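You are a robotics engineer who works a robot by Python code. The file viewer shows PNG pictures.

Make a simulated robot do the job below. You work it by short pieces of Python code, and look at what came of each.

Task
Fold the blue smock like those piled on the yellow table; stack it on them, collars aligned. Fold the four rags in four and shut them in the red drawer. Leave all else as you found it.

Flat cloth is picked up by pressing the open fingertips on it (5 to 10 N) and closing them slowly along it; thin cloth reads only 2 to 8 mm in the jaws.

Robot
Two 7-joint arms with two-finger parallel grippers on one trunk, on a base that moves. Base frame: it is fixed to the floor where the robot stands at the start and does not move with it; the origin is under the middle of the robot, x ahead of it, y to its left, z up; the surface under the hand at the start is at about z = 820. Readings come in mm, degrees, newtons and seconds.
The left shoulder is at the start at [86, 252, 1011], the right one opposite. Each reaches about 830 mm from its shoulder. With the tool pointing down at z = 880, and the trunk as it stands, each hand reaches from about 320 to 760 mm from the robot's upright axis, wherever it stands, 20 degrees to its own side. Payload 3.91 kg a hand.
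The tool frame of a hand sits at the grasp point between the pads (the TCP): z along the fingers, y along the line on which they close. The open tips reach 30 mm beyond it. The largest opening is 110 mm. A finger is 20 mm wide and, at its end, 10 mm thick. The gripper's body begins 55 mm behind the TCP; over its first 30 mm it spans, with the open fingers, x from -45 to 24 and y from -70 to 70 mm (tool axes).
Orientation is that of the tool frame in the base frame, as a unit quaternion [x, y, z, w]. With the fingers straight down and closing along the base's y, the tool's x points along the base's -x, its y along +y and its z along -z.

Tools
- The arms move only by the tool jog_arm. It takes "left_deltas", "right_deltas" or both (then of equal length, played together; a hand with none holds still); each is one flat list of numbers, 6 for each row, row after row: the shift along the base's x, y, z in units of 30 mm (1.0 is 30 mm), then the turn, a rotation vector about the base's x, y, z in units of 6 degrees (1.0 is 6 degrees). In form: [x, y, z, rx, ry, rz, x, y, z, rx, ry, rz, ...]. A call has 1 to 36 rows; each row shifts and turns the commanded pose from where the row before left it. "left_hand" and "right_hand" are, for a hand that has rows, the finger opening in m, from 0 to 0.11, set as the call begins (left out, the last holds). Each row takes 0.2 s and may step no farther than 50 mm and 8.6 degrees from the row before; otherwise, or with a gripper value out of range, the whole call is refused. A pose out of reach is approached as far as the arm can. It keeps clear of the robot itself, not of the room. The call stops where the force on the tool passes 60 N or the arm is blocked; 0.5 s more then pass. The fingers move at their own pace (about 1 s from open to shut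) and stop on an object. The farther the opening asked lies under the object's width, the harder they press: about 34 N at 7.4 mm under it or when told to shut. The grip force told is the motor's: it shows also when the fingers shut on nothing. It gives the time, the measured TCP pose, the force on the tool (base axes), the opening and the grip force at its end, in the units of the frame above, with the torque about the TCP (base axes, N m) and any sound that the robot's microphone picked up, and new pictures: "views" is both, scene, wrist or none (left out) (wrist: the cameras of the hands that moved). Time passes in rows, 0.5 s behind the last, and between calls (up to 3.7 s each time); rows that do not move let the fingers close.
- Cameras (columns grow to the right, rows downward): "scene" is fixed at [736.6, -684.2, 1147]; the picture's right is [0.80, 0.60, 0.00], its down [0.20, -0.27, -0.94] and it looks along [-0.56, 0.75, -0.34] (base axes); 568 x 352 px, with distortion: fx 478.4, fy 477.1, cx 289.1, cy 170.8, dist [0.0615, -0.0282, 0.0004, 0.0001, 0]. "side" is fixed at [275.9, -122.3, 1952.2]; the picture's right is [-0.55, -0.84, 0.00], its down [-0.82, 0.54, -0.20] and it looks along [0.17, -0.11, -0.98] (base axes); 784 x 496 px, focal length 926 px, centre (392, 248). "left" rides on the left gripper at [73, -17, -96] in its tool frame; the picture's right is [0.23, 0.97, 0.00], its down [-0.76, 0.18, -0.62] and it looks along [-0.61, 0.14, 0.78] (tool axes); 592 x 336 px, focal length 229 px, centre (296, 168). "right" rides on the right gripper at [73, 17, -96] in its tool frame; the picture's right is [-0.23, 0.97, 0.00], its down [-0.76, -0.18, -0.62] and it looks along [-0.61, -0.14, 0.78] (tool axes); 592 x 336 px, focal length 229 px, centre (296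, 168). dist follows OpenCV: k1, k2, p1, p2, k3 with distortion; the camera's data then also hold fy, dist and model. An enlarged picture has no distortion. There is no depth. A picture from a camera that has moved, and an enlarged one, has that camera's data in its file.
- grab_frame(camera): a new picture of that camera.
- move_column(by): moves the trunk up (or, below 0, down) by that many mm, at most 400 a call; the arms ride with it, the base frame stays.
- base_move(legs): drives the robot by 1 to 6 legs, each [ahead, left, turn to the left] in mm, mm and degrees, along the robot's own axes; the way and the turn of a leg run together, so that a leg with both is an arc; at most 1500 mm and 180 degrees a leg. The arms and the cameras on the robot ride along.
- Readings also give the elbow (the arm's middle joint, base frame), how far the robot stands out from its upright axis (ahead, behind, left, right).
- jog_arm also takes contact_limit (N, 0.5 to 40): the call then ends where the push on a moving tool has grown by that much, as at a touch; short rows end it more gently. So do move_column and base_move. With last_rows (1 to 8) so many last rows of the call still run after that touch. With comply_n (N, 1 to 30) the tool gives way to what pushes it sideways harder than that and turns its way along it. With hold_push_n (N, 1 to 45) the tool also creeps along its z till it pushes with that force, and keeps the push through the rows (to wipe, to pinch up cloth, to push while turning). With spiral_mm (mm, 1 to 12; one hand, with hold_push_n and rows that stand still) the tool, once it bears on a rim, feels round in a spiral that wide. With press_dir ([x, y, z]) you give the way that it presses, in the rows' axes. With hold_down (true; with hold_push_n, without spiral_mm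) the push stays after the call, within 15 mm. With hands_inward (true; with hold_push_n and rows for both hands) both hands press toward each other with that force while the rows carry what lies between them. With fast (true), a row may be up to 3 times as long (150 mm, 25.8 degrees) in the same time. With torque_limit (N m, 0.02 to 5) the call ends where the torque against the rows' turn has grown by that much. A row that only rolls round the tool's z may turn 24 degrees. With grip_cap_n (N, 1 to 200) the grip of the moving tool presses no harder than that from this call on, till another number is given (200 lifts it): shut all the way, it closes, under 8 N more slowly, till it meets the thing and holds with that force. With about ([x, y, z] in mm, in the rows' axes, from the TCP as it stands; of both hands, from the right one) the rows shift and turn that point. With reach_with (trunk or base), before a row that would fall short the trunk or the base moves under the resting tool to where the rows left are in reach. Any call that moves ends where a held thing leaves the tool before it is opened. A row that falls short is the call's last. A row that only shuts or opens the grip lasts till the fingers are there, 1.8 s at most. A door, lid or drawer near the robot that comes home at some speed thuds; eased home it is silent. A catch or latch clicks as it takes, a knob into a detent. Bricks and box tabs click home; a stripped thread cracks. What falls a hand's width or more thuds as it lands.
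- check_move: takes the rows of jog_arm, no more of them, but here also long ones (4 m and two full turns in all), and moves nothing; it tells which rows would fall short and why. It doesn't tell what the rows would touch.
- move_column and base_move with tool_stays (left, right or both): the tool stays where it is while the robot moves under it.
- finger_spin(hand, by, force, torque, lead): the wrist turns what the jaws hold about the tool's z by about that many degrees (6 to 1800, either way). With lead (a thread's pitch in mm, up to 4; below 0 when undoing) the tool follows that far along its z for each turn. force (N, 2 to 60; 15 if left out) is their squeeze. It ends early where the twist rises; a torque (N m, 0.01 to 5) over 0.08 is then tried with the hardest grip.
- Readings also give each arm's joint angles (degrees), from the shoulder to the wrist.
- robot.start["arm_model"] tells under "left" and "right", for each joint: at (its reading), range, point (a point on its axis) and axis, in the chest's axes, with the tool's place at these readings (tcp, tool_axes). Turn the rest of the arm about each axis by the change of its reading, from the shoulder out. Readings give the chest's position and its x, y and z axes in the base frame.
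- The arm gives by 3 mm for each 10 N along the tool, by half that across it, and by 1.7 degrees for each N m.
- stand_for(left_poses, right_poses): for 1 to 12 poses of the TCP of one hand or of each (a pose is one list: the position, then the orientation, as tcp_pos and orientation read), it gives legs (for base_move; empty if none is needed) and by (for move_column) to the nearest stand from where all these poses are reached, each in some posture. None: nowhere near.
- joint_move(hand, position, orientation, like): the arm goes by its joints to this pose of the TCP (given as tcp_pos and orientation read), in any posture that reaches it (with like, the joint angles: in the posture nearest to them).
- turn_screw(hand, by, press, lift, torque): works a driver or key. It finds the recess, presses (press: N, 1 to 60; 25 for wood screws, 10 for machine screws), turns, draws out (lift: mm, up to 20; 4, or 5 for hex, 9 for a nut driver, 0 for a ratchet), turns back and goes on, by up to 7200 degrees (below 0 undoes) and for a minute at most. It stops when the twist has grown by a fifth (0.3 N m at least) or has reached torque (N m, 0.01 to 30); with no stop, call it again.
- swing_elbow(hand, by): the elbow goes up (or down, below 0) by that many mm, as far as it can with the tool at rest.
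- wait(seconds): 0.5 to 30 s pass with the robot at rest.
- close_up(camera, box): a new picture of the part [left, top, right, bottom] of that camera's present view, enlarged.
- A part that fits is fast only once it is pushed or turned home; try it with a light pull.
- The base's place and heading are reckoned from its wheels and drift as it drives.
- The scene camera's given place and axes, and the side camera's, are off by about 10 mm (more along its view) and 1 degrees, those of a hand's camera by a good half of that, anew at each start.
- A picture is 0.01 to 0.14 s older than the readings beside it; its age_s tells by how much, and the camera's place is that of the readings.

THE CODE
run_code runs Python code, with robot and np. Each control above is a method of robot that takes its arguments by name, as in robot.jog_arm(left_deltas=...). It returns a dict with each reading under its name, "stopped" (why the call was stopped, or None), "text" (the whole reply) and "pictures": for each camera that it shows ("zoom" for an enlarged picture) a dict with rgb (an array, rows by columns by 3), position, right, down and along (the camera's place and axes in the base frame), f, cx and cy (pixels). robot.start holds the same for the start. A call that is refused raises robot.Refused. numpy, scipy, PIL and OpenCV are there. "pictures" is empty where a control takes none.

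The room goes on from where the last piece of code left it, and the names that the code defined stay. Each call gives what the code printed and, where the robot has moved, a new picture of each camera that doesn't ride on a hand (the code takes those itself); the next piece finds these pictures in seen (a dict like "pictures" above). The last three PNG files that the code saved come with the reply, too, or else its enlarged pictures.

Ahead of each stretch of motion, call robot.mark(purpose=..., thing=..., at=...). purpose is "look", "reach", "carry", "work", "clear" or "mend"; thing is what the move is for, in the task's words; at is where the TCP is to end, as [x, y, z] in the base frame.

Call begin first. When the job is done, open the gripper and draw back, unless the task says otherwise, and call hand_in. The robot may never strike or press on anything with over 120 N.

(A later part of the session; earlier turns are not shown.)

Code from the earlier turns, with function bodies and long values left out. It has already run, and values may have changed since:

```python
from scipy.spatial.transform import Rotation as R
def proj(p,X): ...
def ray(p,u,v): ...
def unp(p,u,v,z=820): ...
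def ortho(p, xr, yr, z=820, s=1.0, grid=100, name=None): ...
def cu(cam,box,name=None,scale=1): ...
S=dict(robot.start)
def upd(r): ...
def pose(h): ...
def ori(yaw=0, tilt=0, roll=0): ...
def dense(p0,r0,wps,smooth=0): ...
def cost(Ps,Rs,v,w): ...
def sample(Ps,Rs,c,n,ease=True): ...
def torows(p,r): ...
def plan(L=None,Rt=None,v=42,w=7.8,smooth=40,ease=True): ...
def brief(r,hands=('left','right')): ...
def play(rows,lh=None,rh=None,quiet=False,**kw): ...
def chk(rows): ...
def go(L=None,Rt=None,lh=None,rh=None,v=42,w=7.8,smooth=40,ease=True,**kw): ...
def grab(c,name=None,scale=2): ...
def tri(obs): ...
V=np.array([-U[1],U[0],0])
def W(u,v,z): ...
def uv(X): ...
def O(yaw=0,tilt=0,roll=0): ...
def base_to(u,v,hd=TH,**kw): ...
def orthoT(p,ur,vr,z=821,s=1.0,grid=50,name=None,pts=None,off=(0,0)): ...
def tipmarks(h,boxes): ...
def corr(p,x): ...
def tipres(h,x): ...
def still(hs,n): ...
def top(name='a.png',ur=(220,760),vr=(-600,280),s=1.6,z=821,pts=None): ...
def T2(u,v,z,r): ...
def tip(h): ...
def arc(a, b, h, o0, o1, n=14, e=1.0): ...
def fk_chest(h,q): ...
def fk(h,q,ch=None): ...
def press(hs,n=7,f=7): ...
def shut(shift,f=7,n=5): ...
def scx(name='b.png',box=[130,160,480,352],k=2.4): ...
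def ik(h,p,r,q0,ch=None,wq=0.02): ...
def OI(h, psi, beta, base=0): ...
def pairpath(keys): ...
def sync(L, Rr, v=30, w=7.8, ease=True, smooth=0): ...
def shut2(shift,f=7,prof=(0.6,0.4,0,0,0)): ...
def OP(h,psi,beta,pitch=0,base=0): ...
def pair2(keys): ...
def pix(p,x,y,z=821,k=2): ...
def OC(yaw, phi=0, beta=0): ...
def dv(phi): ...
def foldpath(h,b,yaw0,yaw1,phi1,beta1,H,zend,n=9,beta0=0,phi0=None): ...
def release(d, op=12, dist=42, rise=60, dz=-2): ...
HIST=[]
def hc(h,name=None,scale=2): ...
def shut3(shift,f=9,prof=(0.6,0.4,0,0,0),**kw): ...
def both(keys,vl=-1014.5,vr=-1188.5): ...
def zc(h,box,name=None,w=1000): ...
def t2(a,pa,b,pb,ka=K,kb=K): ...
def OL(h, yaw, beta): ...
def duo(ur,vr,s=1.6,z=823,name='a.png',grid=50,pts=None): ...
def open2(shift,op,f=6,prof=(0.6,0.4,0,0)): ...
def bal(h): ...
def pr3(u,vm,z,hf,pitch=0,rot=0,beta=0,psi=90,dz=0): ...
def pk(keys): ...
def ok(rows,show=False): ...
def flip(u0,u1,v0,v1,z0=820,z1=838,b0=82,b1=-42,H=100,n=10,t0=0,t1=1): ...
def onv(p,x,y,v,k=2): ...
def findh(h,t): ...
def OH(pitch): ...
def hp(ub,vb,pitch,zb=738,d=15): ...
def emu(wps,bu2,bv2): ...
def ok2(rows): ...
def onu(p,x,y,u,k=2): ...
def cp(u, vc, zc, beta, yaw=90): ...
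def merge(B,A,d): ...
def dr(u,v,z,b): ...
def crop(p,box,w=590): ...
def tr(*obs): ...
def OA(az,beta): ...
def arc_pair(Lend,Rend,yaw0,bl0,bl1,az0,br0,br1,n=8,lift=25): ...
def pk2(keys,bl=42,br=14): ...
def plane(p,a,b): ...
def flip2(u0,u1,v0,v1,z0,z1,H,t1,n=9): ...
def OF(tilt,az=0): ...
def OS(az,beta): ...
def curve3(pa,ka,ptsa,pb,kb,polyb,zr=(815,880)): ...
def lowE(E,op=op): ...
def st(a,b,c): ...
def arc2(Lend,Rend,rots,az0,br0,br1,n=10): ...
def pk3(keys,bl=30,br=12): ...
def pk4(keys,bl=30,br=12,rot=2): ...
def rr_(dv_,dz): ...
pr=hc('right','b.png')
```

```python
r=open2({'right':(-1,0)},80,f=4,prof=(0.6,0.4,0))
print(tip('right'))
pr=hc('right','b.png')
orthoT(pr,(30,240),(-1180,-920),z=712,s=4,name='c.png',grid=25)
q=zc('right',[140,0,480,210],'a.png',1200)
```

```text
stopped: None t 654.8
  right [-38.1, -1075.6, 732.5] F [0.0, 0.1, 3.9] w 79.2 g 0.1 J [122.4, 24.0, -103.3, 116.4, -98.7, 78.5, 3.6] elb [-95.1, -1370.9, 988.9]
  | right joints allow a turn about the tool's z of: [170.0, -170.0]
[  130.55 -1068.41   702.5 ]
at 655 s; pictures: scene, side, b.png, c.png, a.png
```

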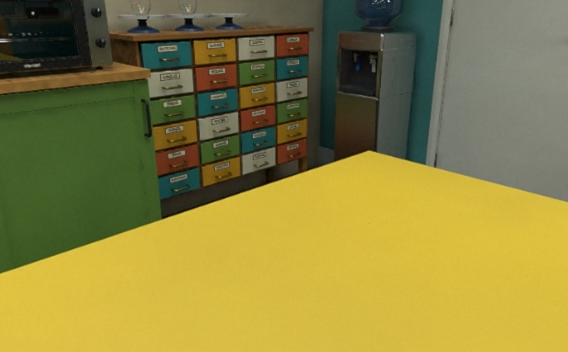

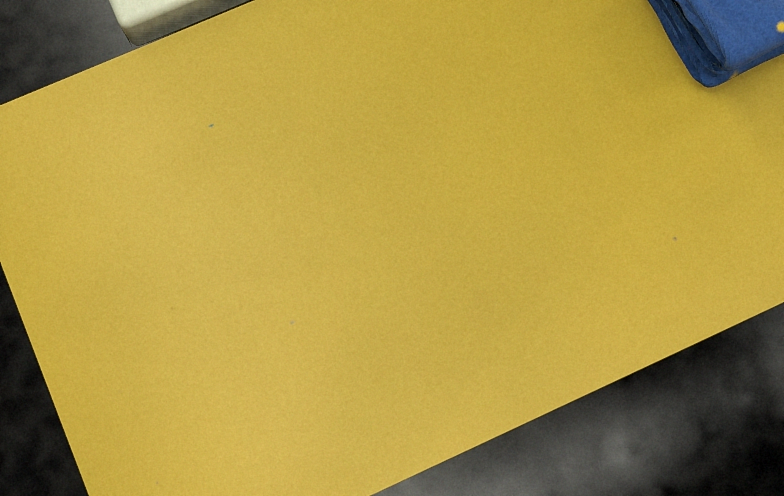

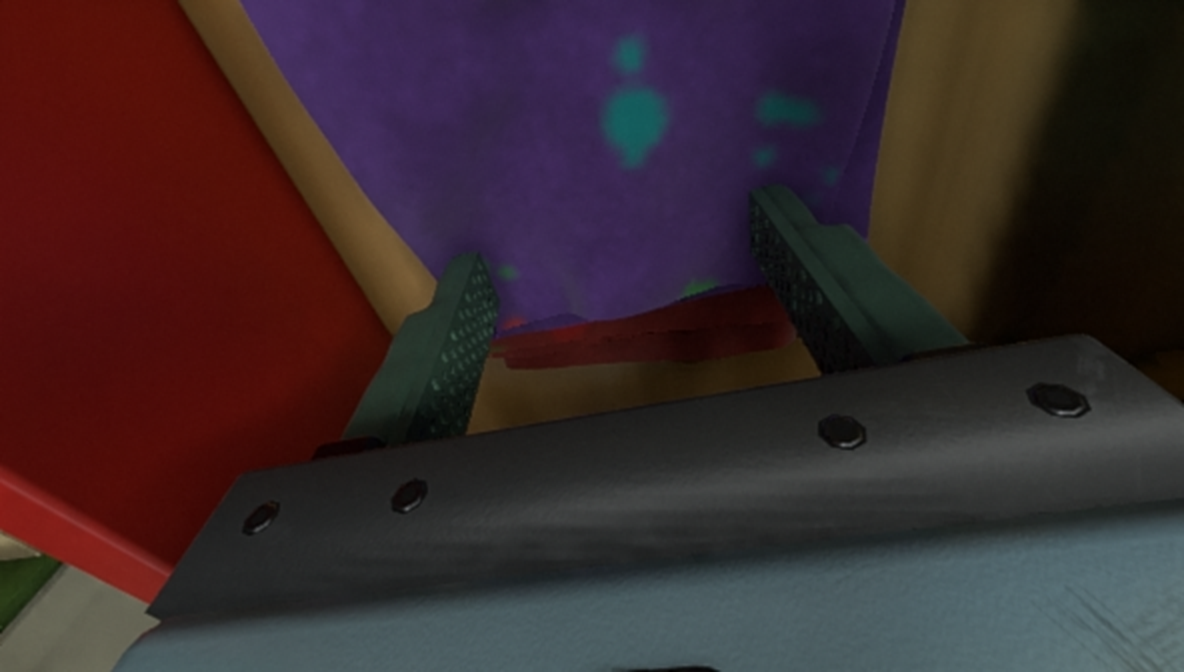

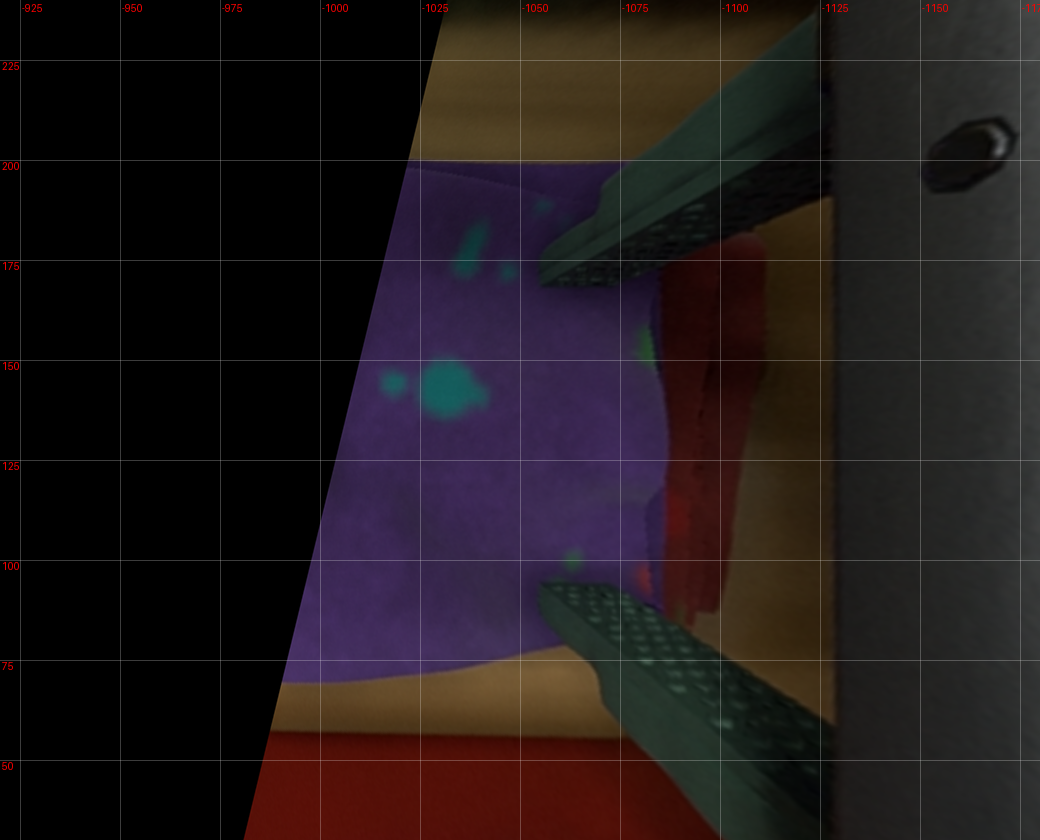

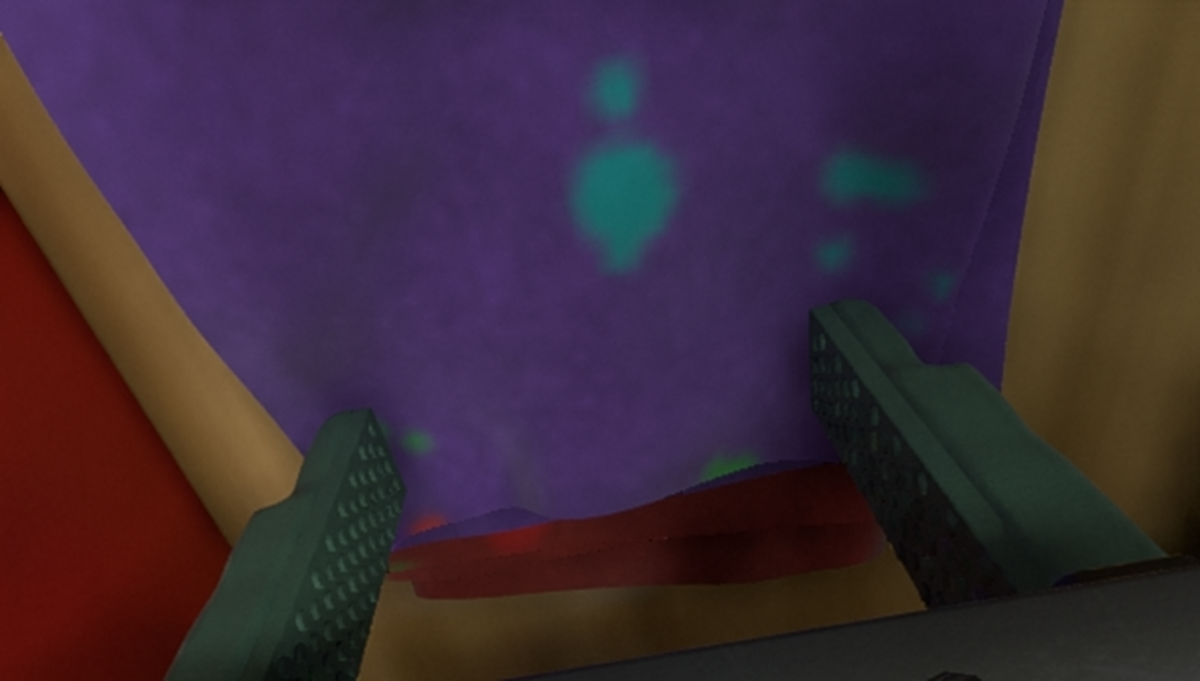

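```python
o=OC(-90,-90,0)
wp=[T2(130.5,-1068.5,722,o),T2(128,-1050,765,o),T2(124,-1010,810,o)]
rows=sync(None,wp,v=16)
print(ok2(rows))
robot.mark(purpose='clear',thing='purple rag',at=[float(x) for x in wp[-1][0]])
r=play(rows)
print(tip('right'))
pr=hc('right','b.png')
orthoT(pr,(30,240),(-1180,-920),z=712,s=4,name='c.png',grid=25)
q=zc('right',[160,0,440,200],'a.png',1200)
```

```text
OK
stopped: None t 657.5
  right [-36.2, -1018.0, 838.6] F [0.5, 0.3, 0.1] w 79.4 g 0.0 J [131.7, 15.1, -93.4, 112.7, -84.6, 86.2, 7.2] elb [-76.0, -1323.0, 1047.0]
  | right joints allow a turn about the tool's z of: [180.0, -180.0]
[  123.46 -1011.18   808.6 ]
at 658 s; pictures: scene, side, b.png, c.png, a.png
```

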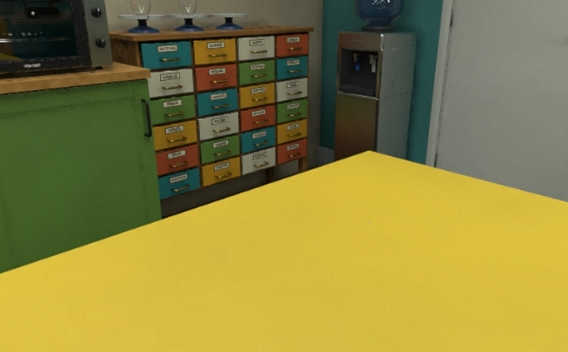

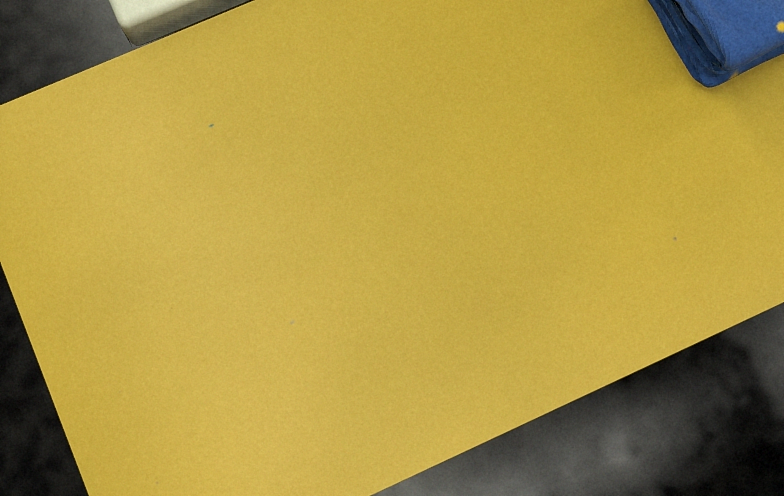

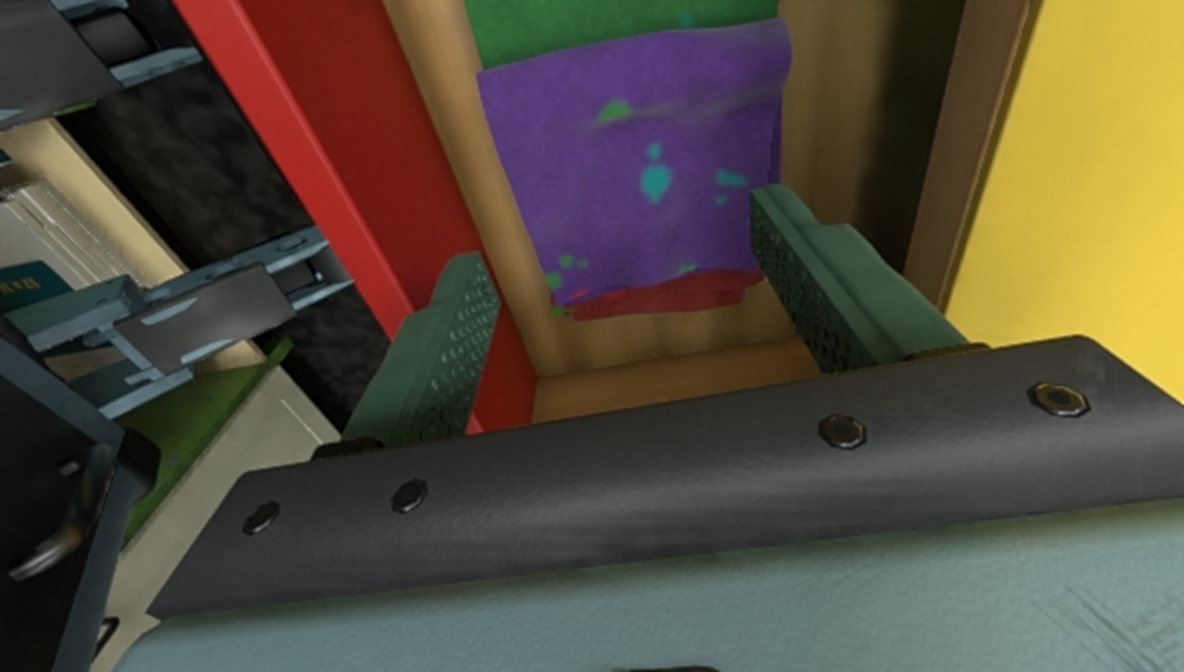

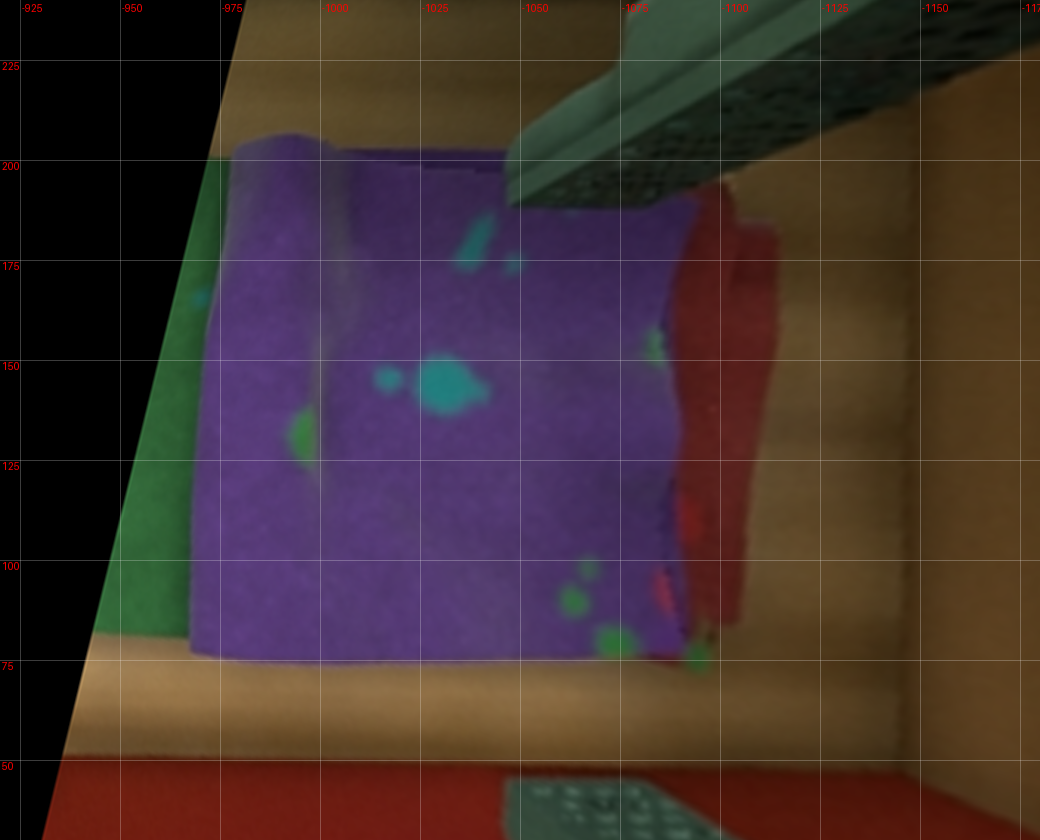

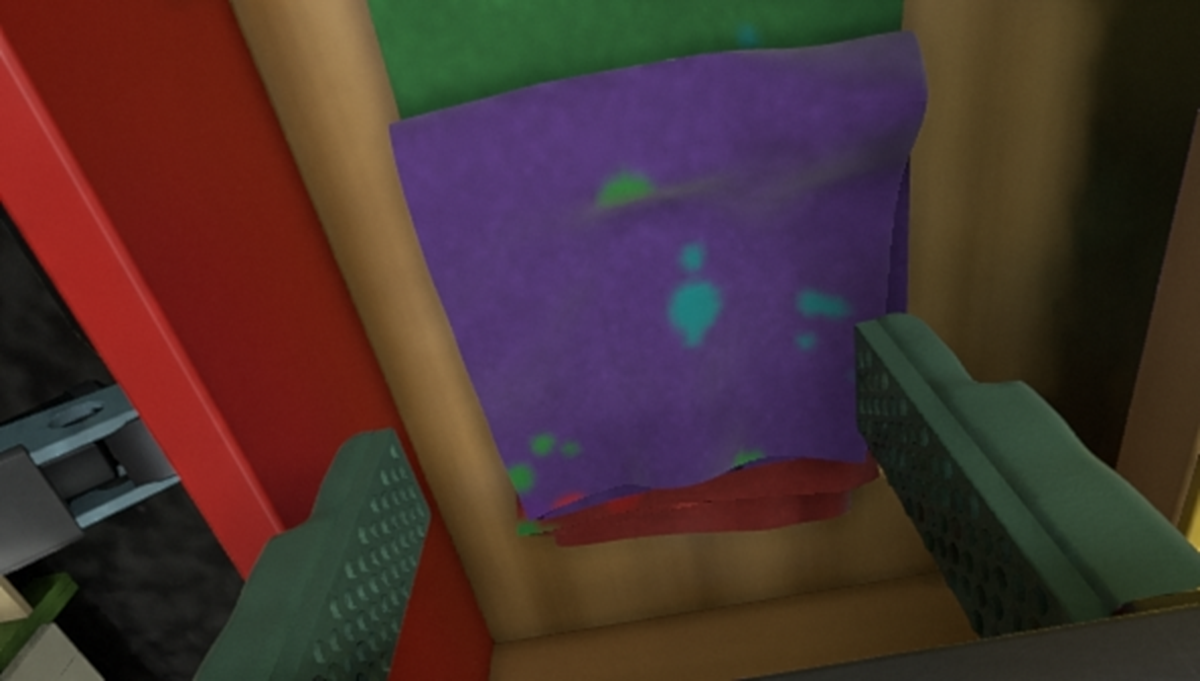

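```python
Rw=[T2(122,-1080,870,OC(-80,-90,0)),T2(120,-1200,915,OC(-60,-90,0))]
Lw=[T2(30,-800,885,OP('left',90,15,5)),hp(-14,-935,6,815,d=14)]
rows=sync(Lw,Rw,v=30)
print(len(rows['left']),ok2(rows))
L2=Lw+[hp(-14,-945,6,730,d=14),hp(40,-945,17,730,d=14),hp(100,-945,32,730,d=14),hp(185,-945,48,730,d=14)]
R2=Rw+[Rw[-1]]*4
rows2=sync(L2,R2,v=34)
print(len(rows2['left']),ok2(rows2))
print(S['stands out'],S['robot x, y, heading'])
```

```text
10 left hand would fall short: row 3, 4, 5, 6, 7, 8, 9, 10 (row 3: joint 4 at its end (1 is at the shoulder); short by 27.0 mm and 3.0 degrees; the last pose is in reach wit
18 left hand would fall short: row 2, 3, 4, 5, 6, 7, 8, 9, 10, 11 (row 2: joint 4 at its end (1 is at the shoulder); short by 6.0 mm and 1.0 degrees; another posture of the 
[480.0, 320.0, 650.0, 370.0] [-432.7, -951.1, -9.0]
at 658 s; pictures: scene, side
```

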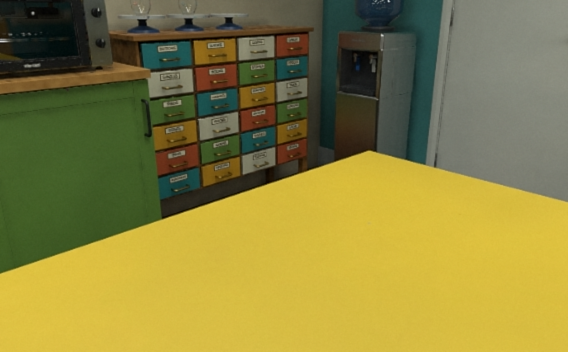

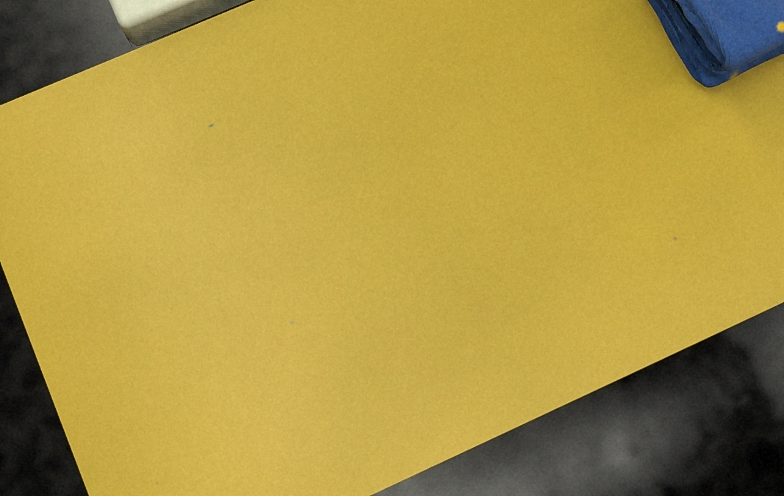

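```python
r=chk(rows); r=chk(rows2)
last=None
for h,s,p in HIST:
    if h=='left':
        pp=np.array(s['left_tcp_pos']); u=uv(pp)
        if u[0]<230 and u[1]<-800 and u[2]<900:
            print(np.round(u),s['left_joint angles'],s['chest position'],s['chest axes'][0],s['robot x, y, heading'],s['left_elbow'])
print(S['chest position'],S['chest axes'],S['left_joint angles'])
```

```text
left hand would fall short: row 3, 4, 5, 6, 7, 8, 9, 10 (row 3: joint 4 at its end (1 is at the shoulder); short by 27.0 mm and 3.0 degrees; the last pose is in reach with the trunk moved by 100.0 mm; with reach_with the robot looks for a place from which the rows are in reach)
left hand would fall short: row 2, 3, 4, 5, 6, 7, 8, 9, 10, 11 (row 2: joint 4 at its end (1 is at the shoulder); short by 6.0 mm and 1.0 degrees; another posture of the arm reaches the last pose; with reach_with the robot looks for a place from which the rows are in reach)
[ 130. -945.  788.] [125.3, 16.1, -112.9, 137.2, -146.2, 102.5, 34.8] [-372.0, -955.3, 1026.7] [0.8097, -0.1295, -0.5723] [-436.1, -943.2, -9.1] [17.9, -696.0, 1005.9]
[ 149. -944.  741.] [123.9, 15.0, -120.3, 130.7, -151.3, 95.3, 36.2] [-371.7, -955.2, 1027.2] [0.8099, -0.1296, -0.5721] [-436.1, -943.1, -9.1] [17.0, -699.9, 995.0]
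[ -16. -942.  748.] [118.8, 16.6, -104.5, 142.1, -111.3, 89.1, 37.1] [-371.8, -954.6, 1026.4] [0.8095, -0.1298, -0.5726] [-436.1, -943.1, -9.1] [15.1, -694.1, 972.1]
[  226. -1026.   859.] [124.1, 28.0, -95.5, 123.2, -140.1, 61.7, 9.8] [-366.8, -962.7, 1027.1] [0.81, -0.1295, -0.572] [-432.7, -951.1, -9.0] [14.0, -636.9, 1007.9]
[-366.1, -962.7, 1022.7] [[0.8075, -0.1291, -0.5755], [0.1579, 0.9875, 0.0], [0.5683, -0.0909, 0.8178]] [140.4, 86.0, -82.0, 137.5, -61.1, 81.8, -36.3]
at 658 s; pictures: scene, side
```

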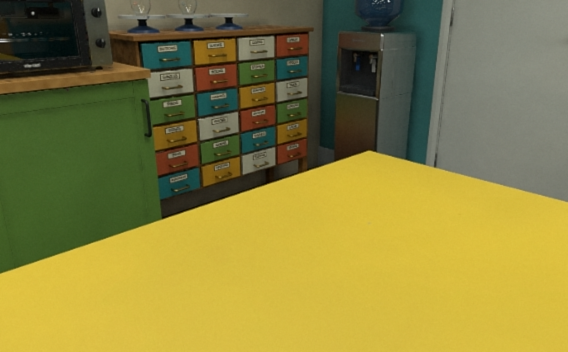

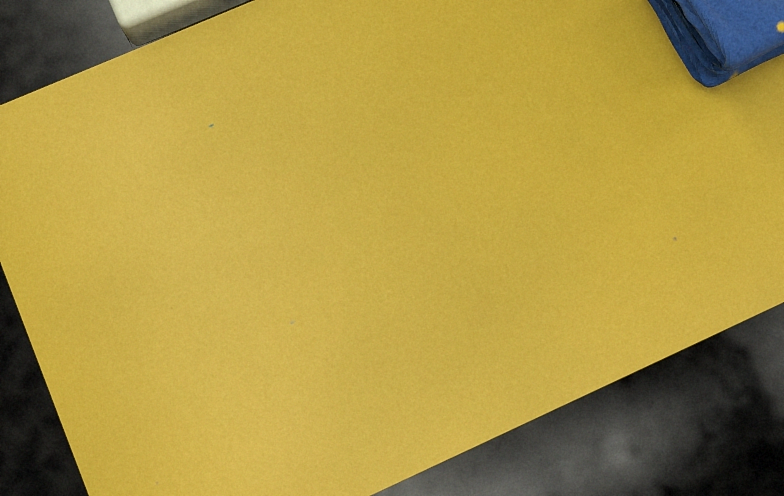

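```python
def ORp(pitch,beta=0): return R.from_rotvec(-np.radians(pitch)*V)*OC(-90,-90,beta)
def hq(ub,vb,pitch,zb=730,d=14,beta=0):
    return T2(ub+d*np.sin(np.radians(pitch)),vb,zb-d*np.cos(np.radians(pitch)),ORp(pitch,beta))
print(uv(ORp(30).apply([0,0,1])),uv(OH(30).apply([0,0,1])))
for vb in (-950,-965):
  for beta in (0,10):
    Rw=[T2(50,-985,812,ORp(2,beta/2)),hq(-14,vb,6,805,beta=beta),hq(-14,vb,6,730,beta=beta),hq(40,vb,17,beta=beta),hq(100,vb,32,beta=beta),hq(188,vb,48,beta=beta)]
    rows=sync(None,Rw,v=20)
    print(vb,beta,len(rows['right']),ok2(rows))
```

```text
[ 0.5   0.   -0.87] [ 0.5   0.   -0.87]
-950 0 23 OK
-950 10 23 OK
-965 0 22 OK
-965 10 22 OK
at 658 s; pictures: scene, side
```

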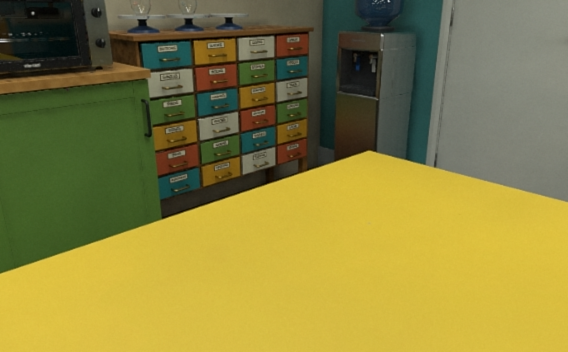

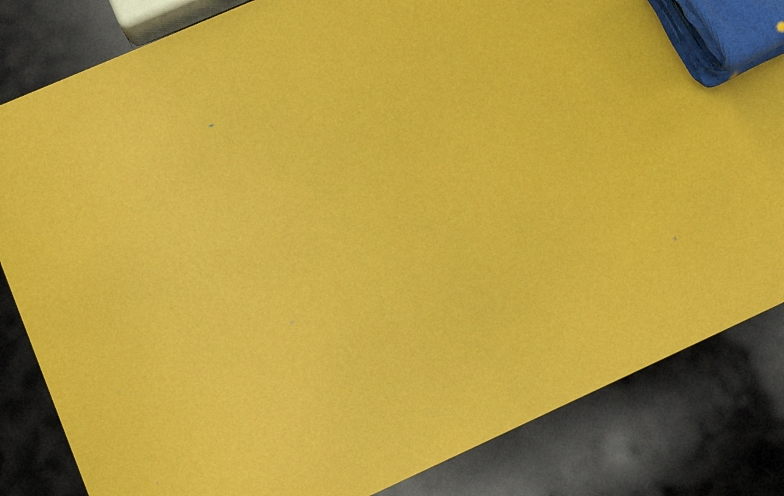

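```python
Rw=[T2(60,-985,815,ORp(2)),T2(5,-960,812,ORp(5)),hq(-17,-950,6,795)]
rows=plan(None,Rw,v=26,smooth=20)
print(ok2(rows))
robot.mark(purpose='reach',thing='red drawer',at=[float(x) for x in hq(-14,-950,6)[0]])
r=play(rows,rh=32)
print(tip('right'))
pr=hc('right','b.png')
orthoT(pr,(-80,120),(-1100,-860),z=730,s=4,name='c.png',grid=25)
```

```text
OK
stopped: None t 659.6
  right [-166.9, -934.4, 810.4] F [0.0, 0.4, -0.1] w 31.6 g 0.1 J [132.8, -5.1, -96.2, 125.3, -92.6, 83.9, 40.6] elb [-58.0, -1207.0, 1050.9]
  | right joints allow a turn about the tool's z of: [130.0, -210.0]
[ -15.49 -948.97  780.57]
at 660 s; pictures: scene, side, b.png, c.png
```

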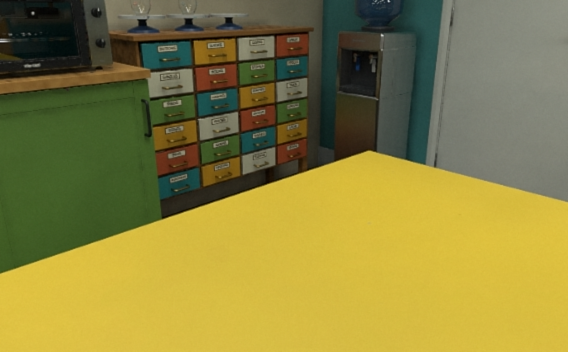

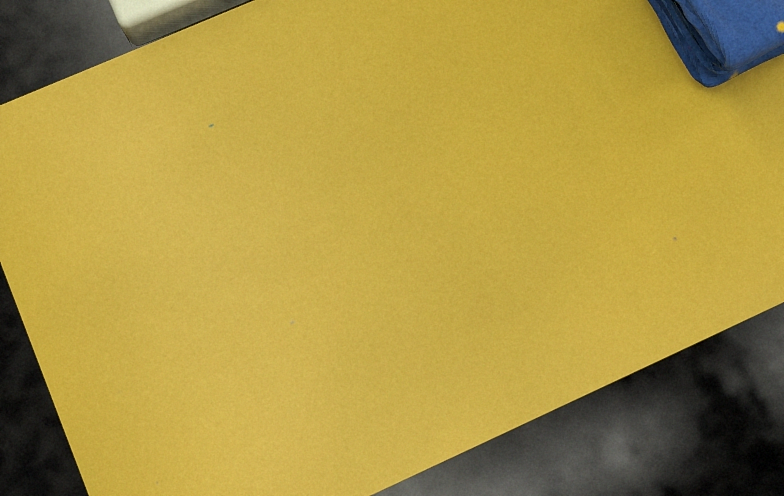

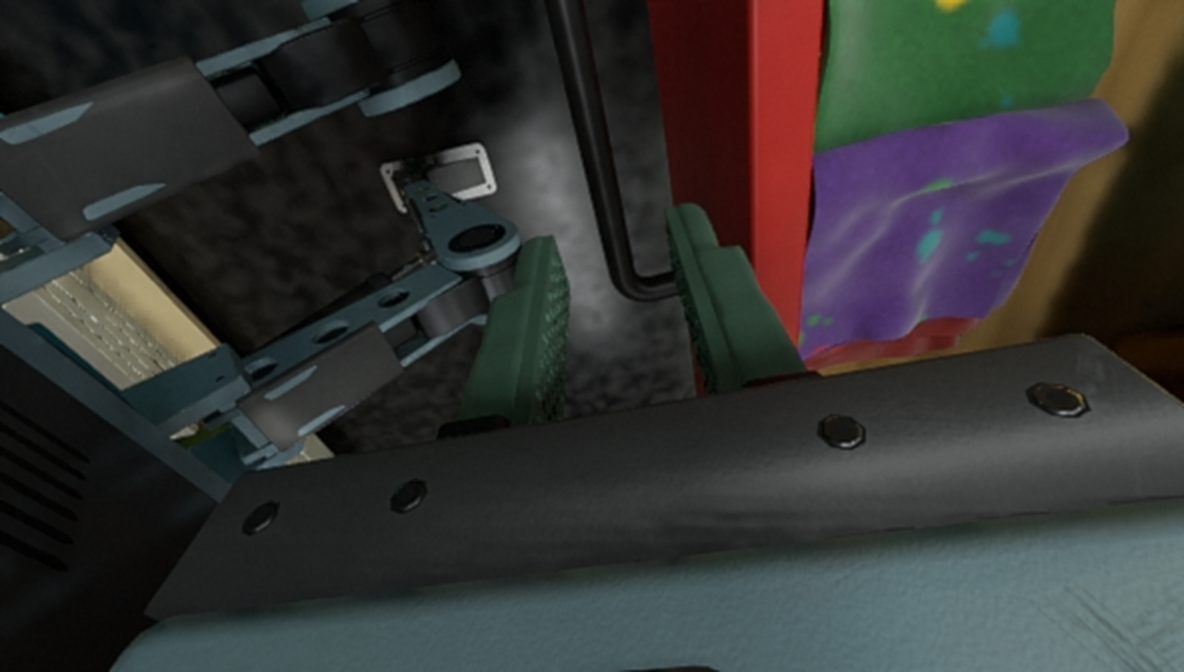

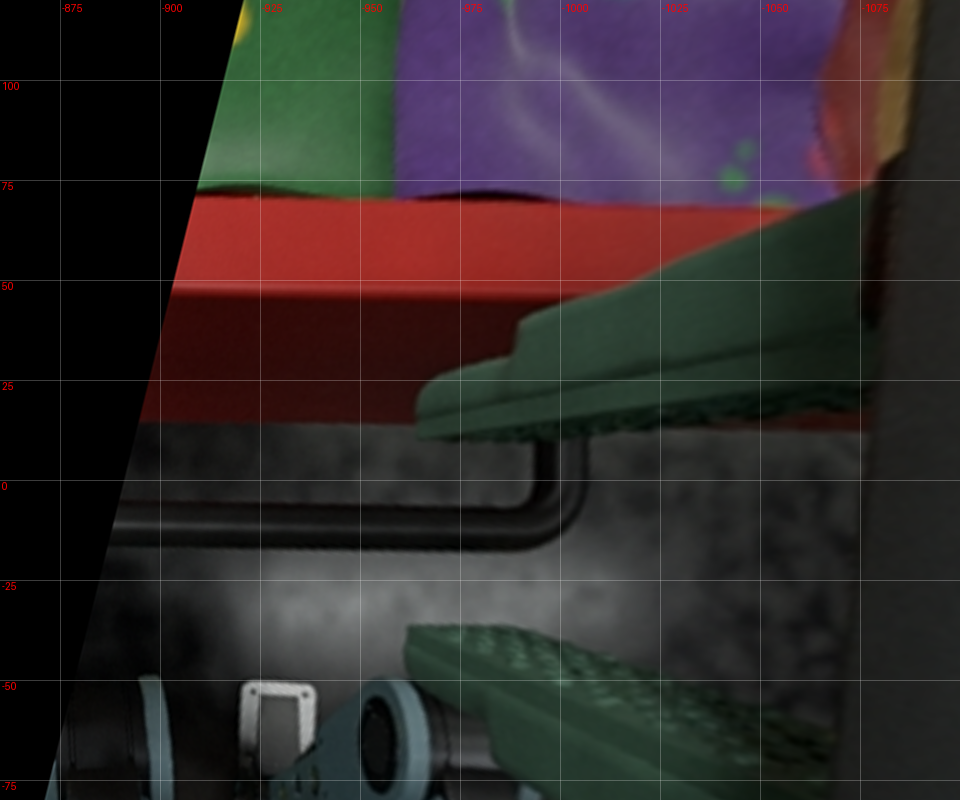

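```python
robot.mark(purpose='reach',thing='red drawer',at=[float(x) for x in hq(-14,-950,6)[0]])
r=play(sync(None,[hq(-16,-950,6,752)],v=18),rh=25)
print(tip('right'))
r=play(sync(None,[hq(-14,-950,6,730)],v=8),contact_limit=6)
print(tip('right'))
pr=hc('right','b.png')
if not r['stopped']:
    r=play(still(['right'],2),rh=7)
    pr=hc('right','c.png')
```

```text
stopped: None t 660.8
  right [-166.5, -935.8, 767.9] F [0.1, 0.4, 0.0] w 24.6 g 0.0 J [128.9, -5.8, -102.4, 124.6, -99.0, 81.3, 41.5] elb [-56.1, -1204.0, 1026.0]
  | right joints allow a turn about the tool's z of: [130.0, -210.0]
[ -14.79 -950.29  738.08]
stopped: None t 662.2
  right [-163.7, -935.7, 745.6] F [0.2, 0.5, -0.1] w 24.6 g 0.0 J [126.8, -6.2, -105.5, 123.2, -101.9, 80.0, 40.6] elb [-55.9, -1202.0, 1012.1]
  | right joints allow a turn about the tool's z of: [140.0, -200.0]
[ -12.16 -949.87  715.77]
stopped: None t 662.9
  right [-162.5, -935.8, 745.7] F [3.7, 0.0, 0.7] w 11.8 g 20.9 J [126.8, -6.2, -105.5, 123.2, -101.9, 80.1, 40.9] elb [-56.1, -1201.8, 1013.3]
  | right joints allow a turn about the tool's z of: [140.0, -200.0]
at 663 s; pictures: scene, side, b.png, c.png
```

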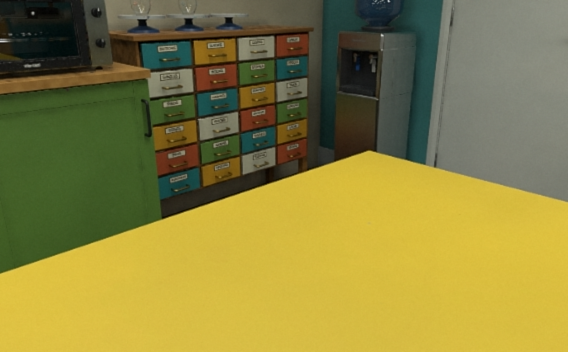

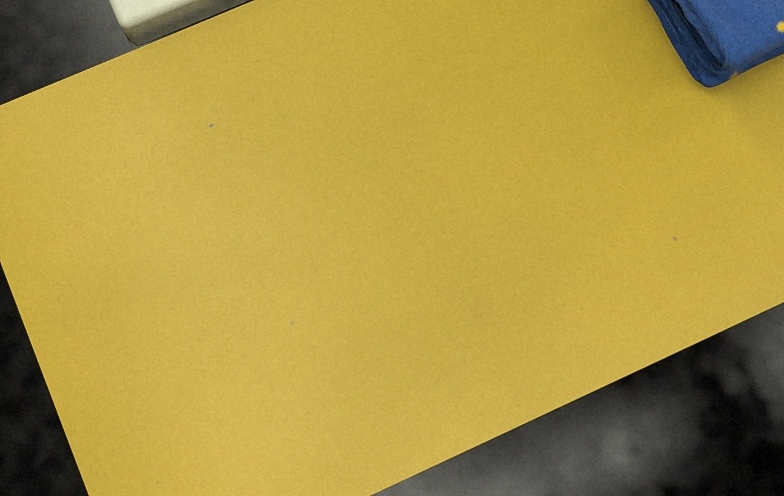

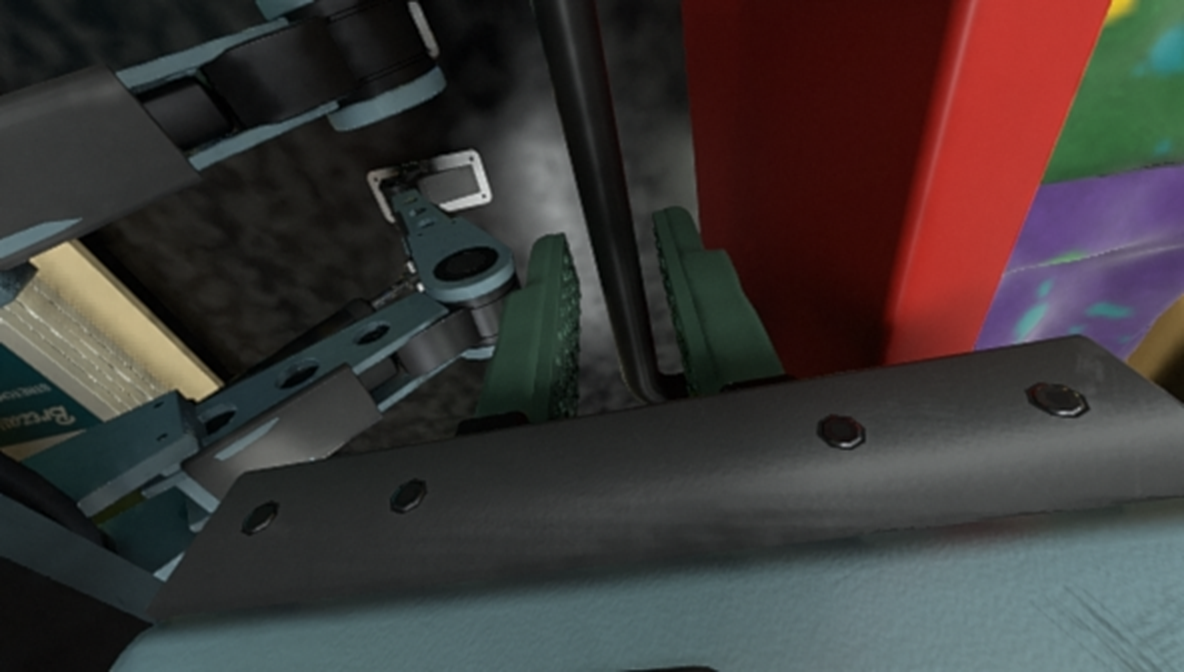

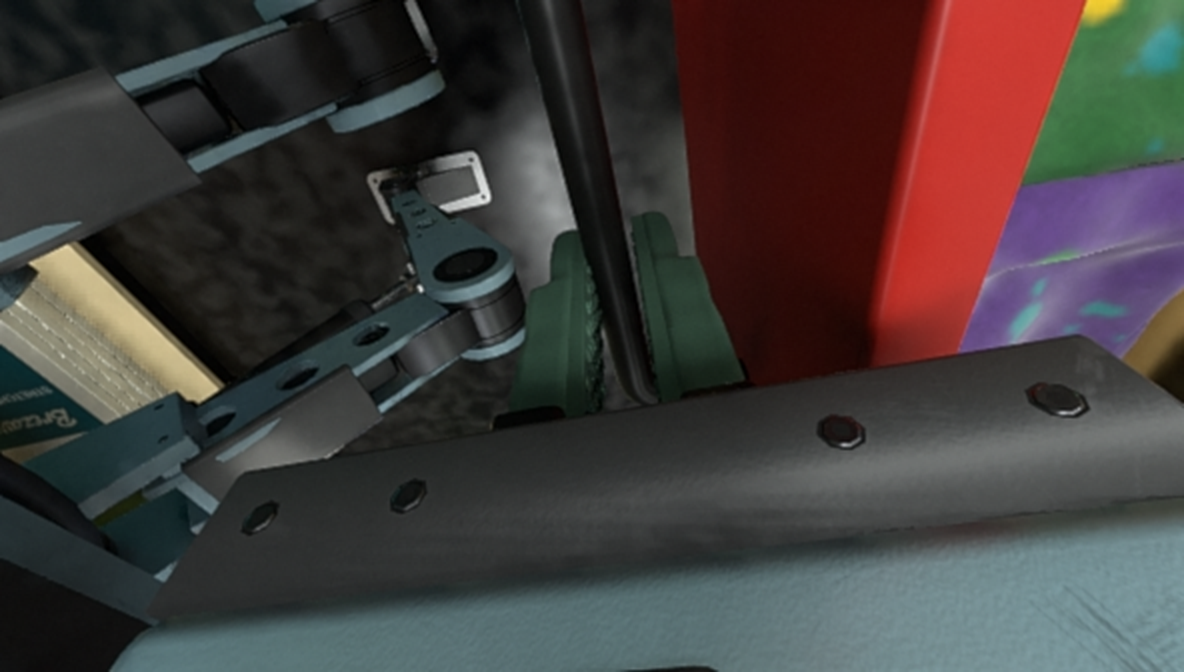

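```python
Rw=[hq(40,-950,17),hq(100,-950,32),hq(168,-950,46)]
rows=sync(None,Rw,v=15,w=5)
print(len(rows['right']),ok2(rows))
robot.mark(purpose='work',thing='red drawer',at=[float(x) for x in hq(188,-950,48)[0]])
r=play(rows)
print(tip('right'), r['text'][:600])
pr=hc('right','b.png'); pl=hc('left','a.png')
```

```text
13 OK
stopped: None t 666.0
  right [2.2, -964.0, 741.3] F [-7.1, -2.0, -1.1] w 11.9 g 20.7 J [135.3, -9.3, -121.6, 114.4, -131.8, 85.2, 45.4] elb [-58.9, -1187.1, 1049.9]
  | right joints allow a turn about the tool's z of: [160.0, -10.0]
[ 174.29 -951.71  720.19] clock: 666.0
left_tcp_pos: [-47.9, -729.2, 943.9]
left_orientation: [-0.628, 0.747, -0.17, -0.135]
left_contact_force: [0.2, -0.1, -0.2]
left_moment: [0.01, 0.03, -0.02]
left_gripper_width: 31.7
left_grasp_force: 0.0
left_joint angles: [140.8, 85.9, -81.7, 137.4, -60.7, 82.1, -36.2]
left_elbow: [-208.0, -399.1, 1027.0]
right_tcp_pos: [2.2, -964.0, 741.3]
right_orientation: [0.702, 0.6, 0.251, 0.292]
right_contact_force: [-7.1, -2.0, -1.1]
right_moment: [-0.06, -0.31, -0.03]
right_gripper_width: 11.9
right_grasp_force: 20.7
right_joint angles: [135.3, -9.3, -121.6, 114.4, -131.8, 85.2, 45.4]
ri
at 666 s; pictures: scene, side, b.png, a.png
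```

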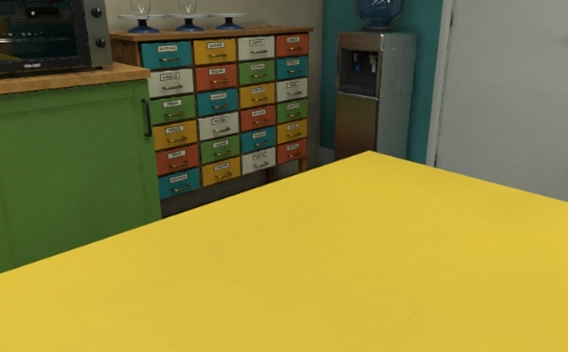

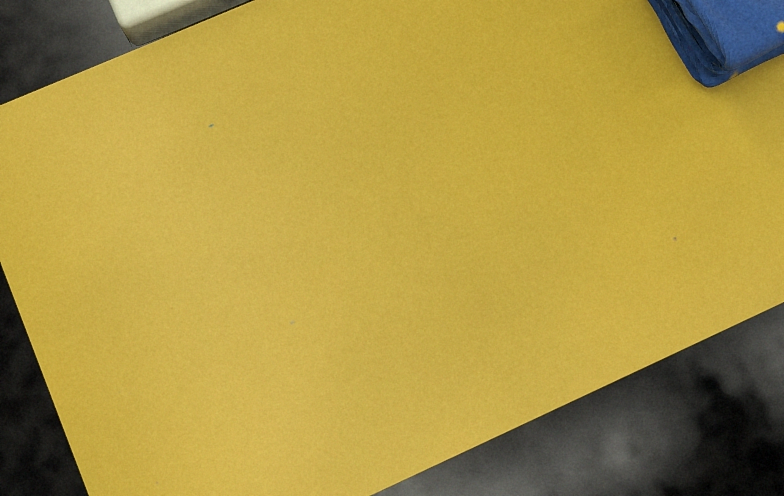

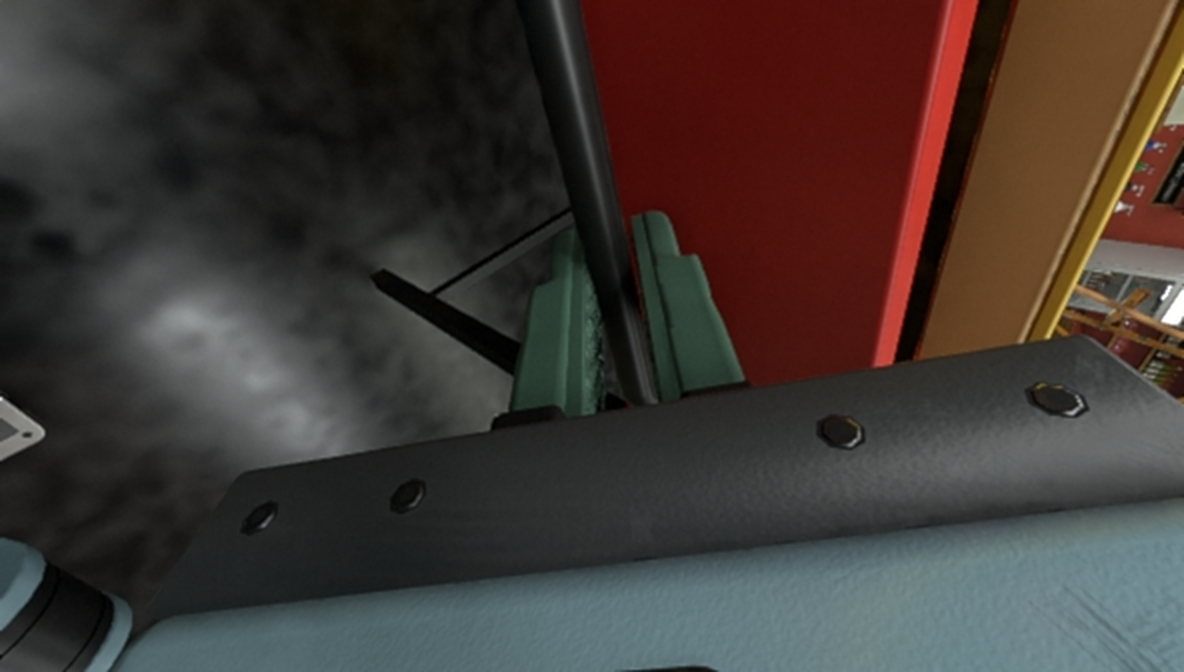

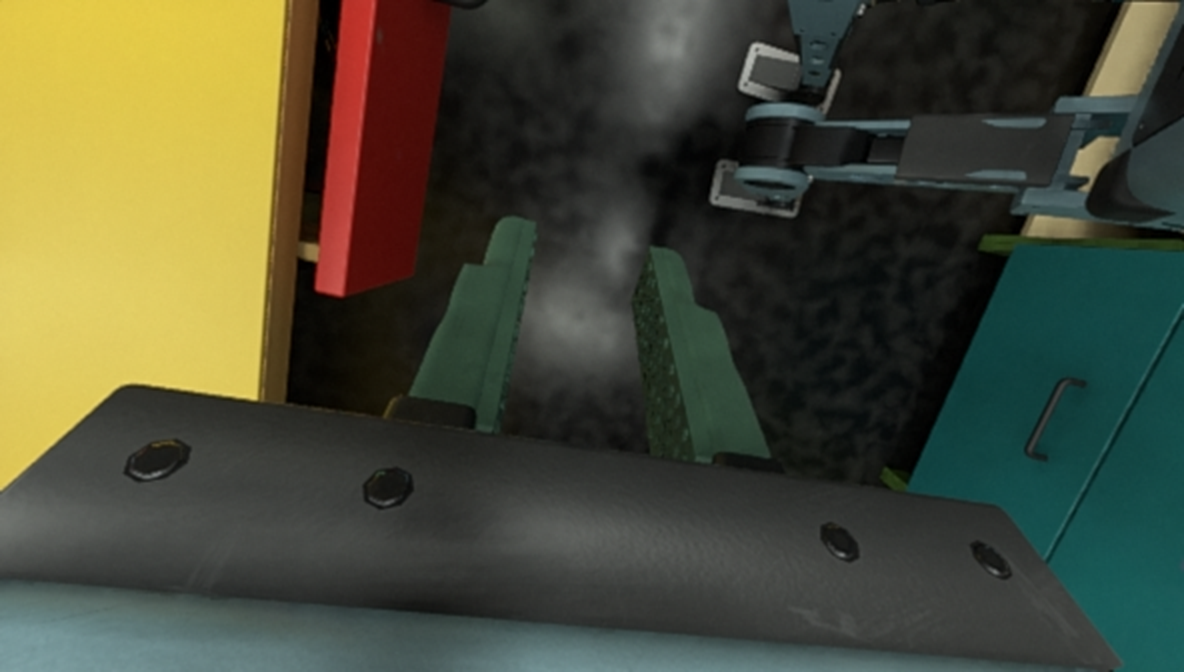

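```python
rows=sync(None,[hq(180,-950.5,48),hq(200,-950.5,48)],v=3.5,w=2,ease=False)
print(len(rows['right']),ok2(rows))
r=play(rows,contact_limit=9)
print(tip('right'), [l for l in r['text'].split('\n') if 'sound' in l or 'stop' in l])
pr=hc('right','b.png'); pl=hc('left','a.png')
```

```text
11 OK
stopped: stopped in row 10 (right hand): the force on the tool changed by as much as was asked; the commanded pose now lies on the row's line, as far along as the tool got t 668.5
  right [27.0, -968.2, 740.8] F [-5.9, -5.3, 0.1] w 11.8 g 20.6 J [135.2, -9.0, -123.0, 111.3, -134.1, 84.2, 43.9] elb [-58.0, -1189.1, 1048.0]
  | right joints allow a turn about the tool's z of: [160.0, -10.0] | heard: thud | stopped in row 10 (right hand): the force on the tool changed by as much as was asked; the commanded pose now lies on the row's line, as far along as the tool got
[ 200.38 -952.2   720.68] ["stopped in row 10 (right hand): the force on the tool changed by as much as was asked; the commanded pose now lies on the row's line, as far along as the tool got"]
at 668 s; pictures: scene, side, b.png, a.png
```

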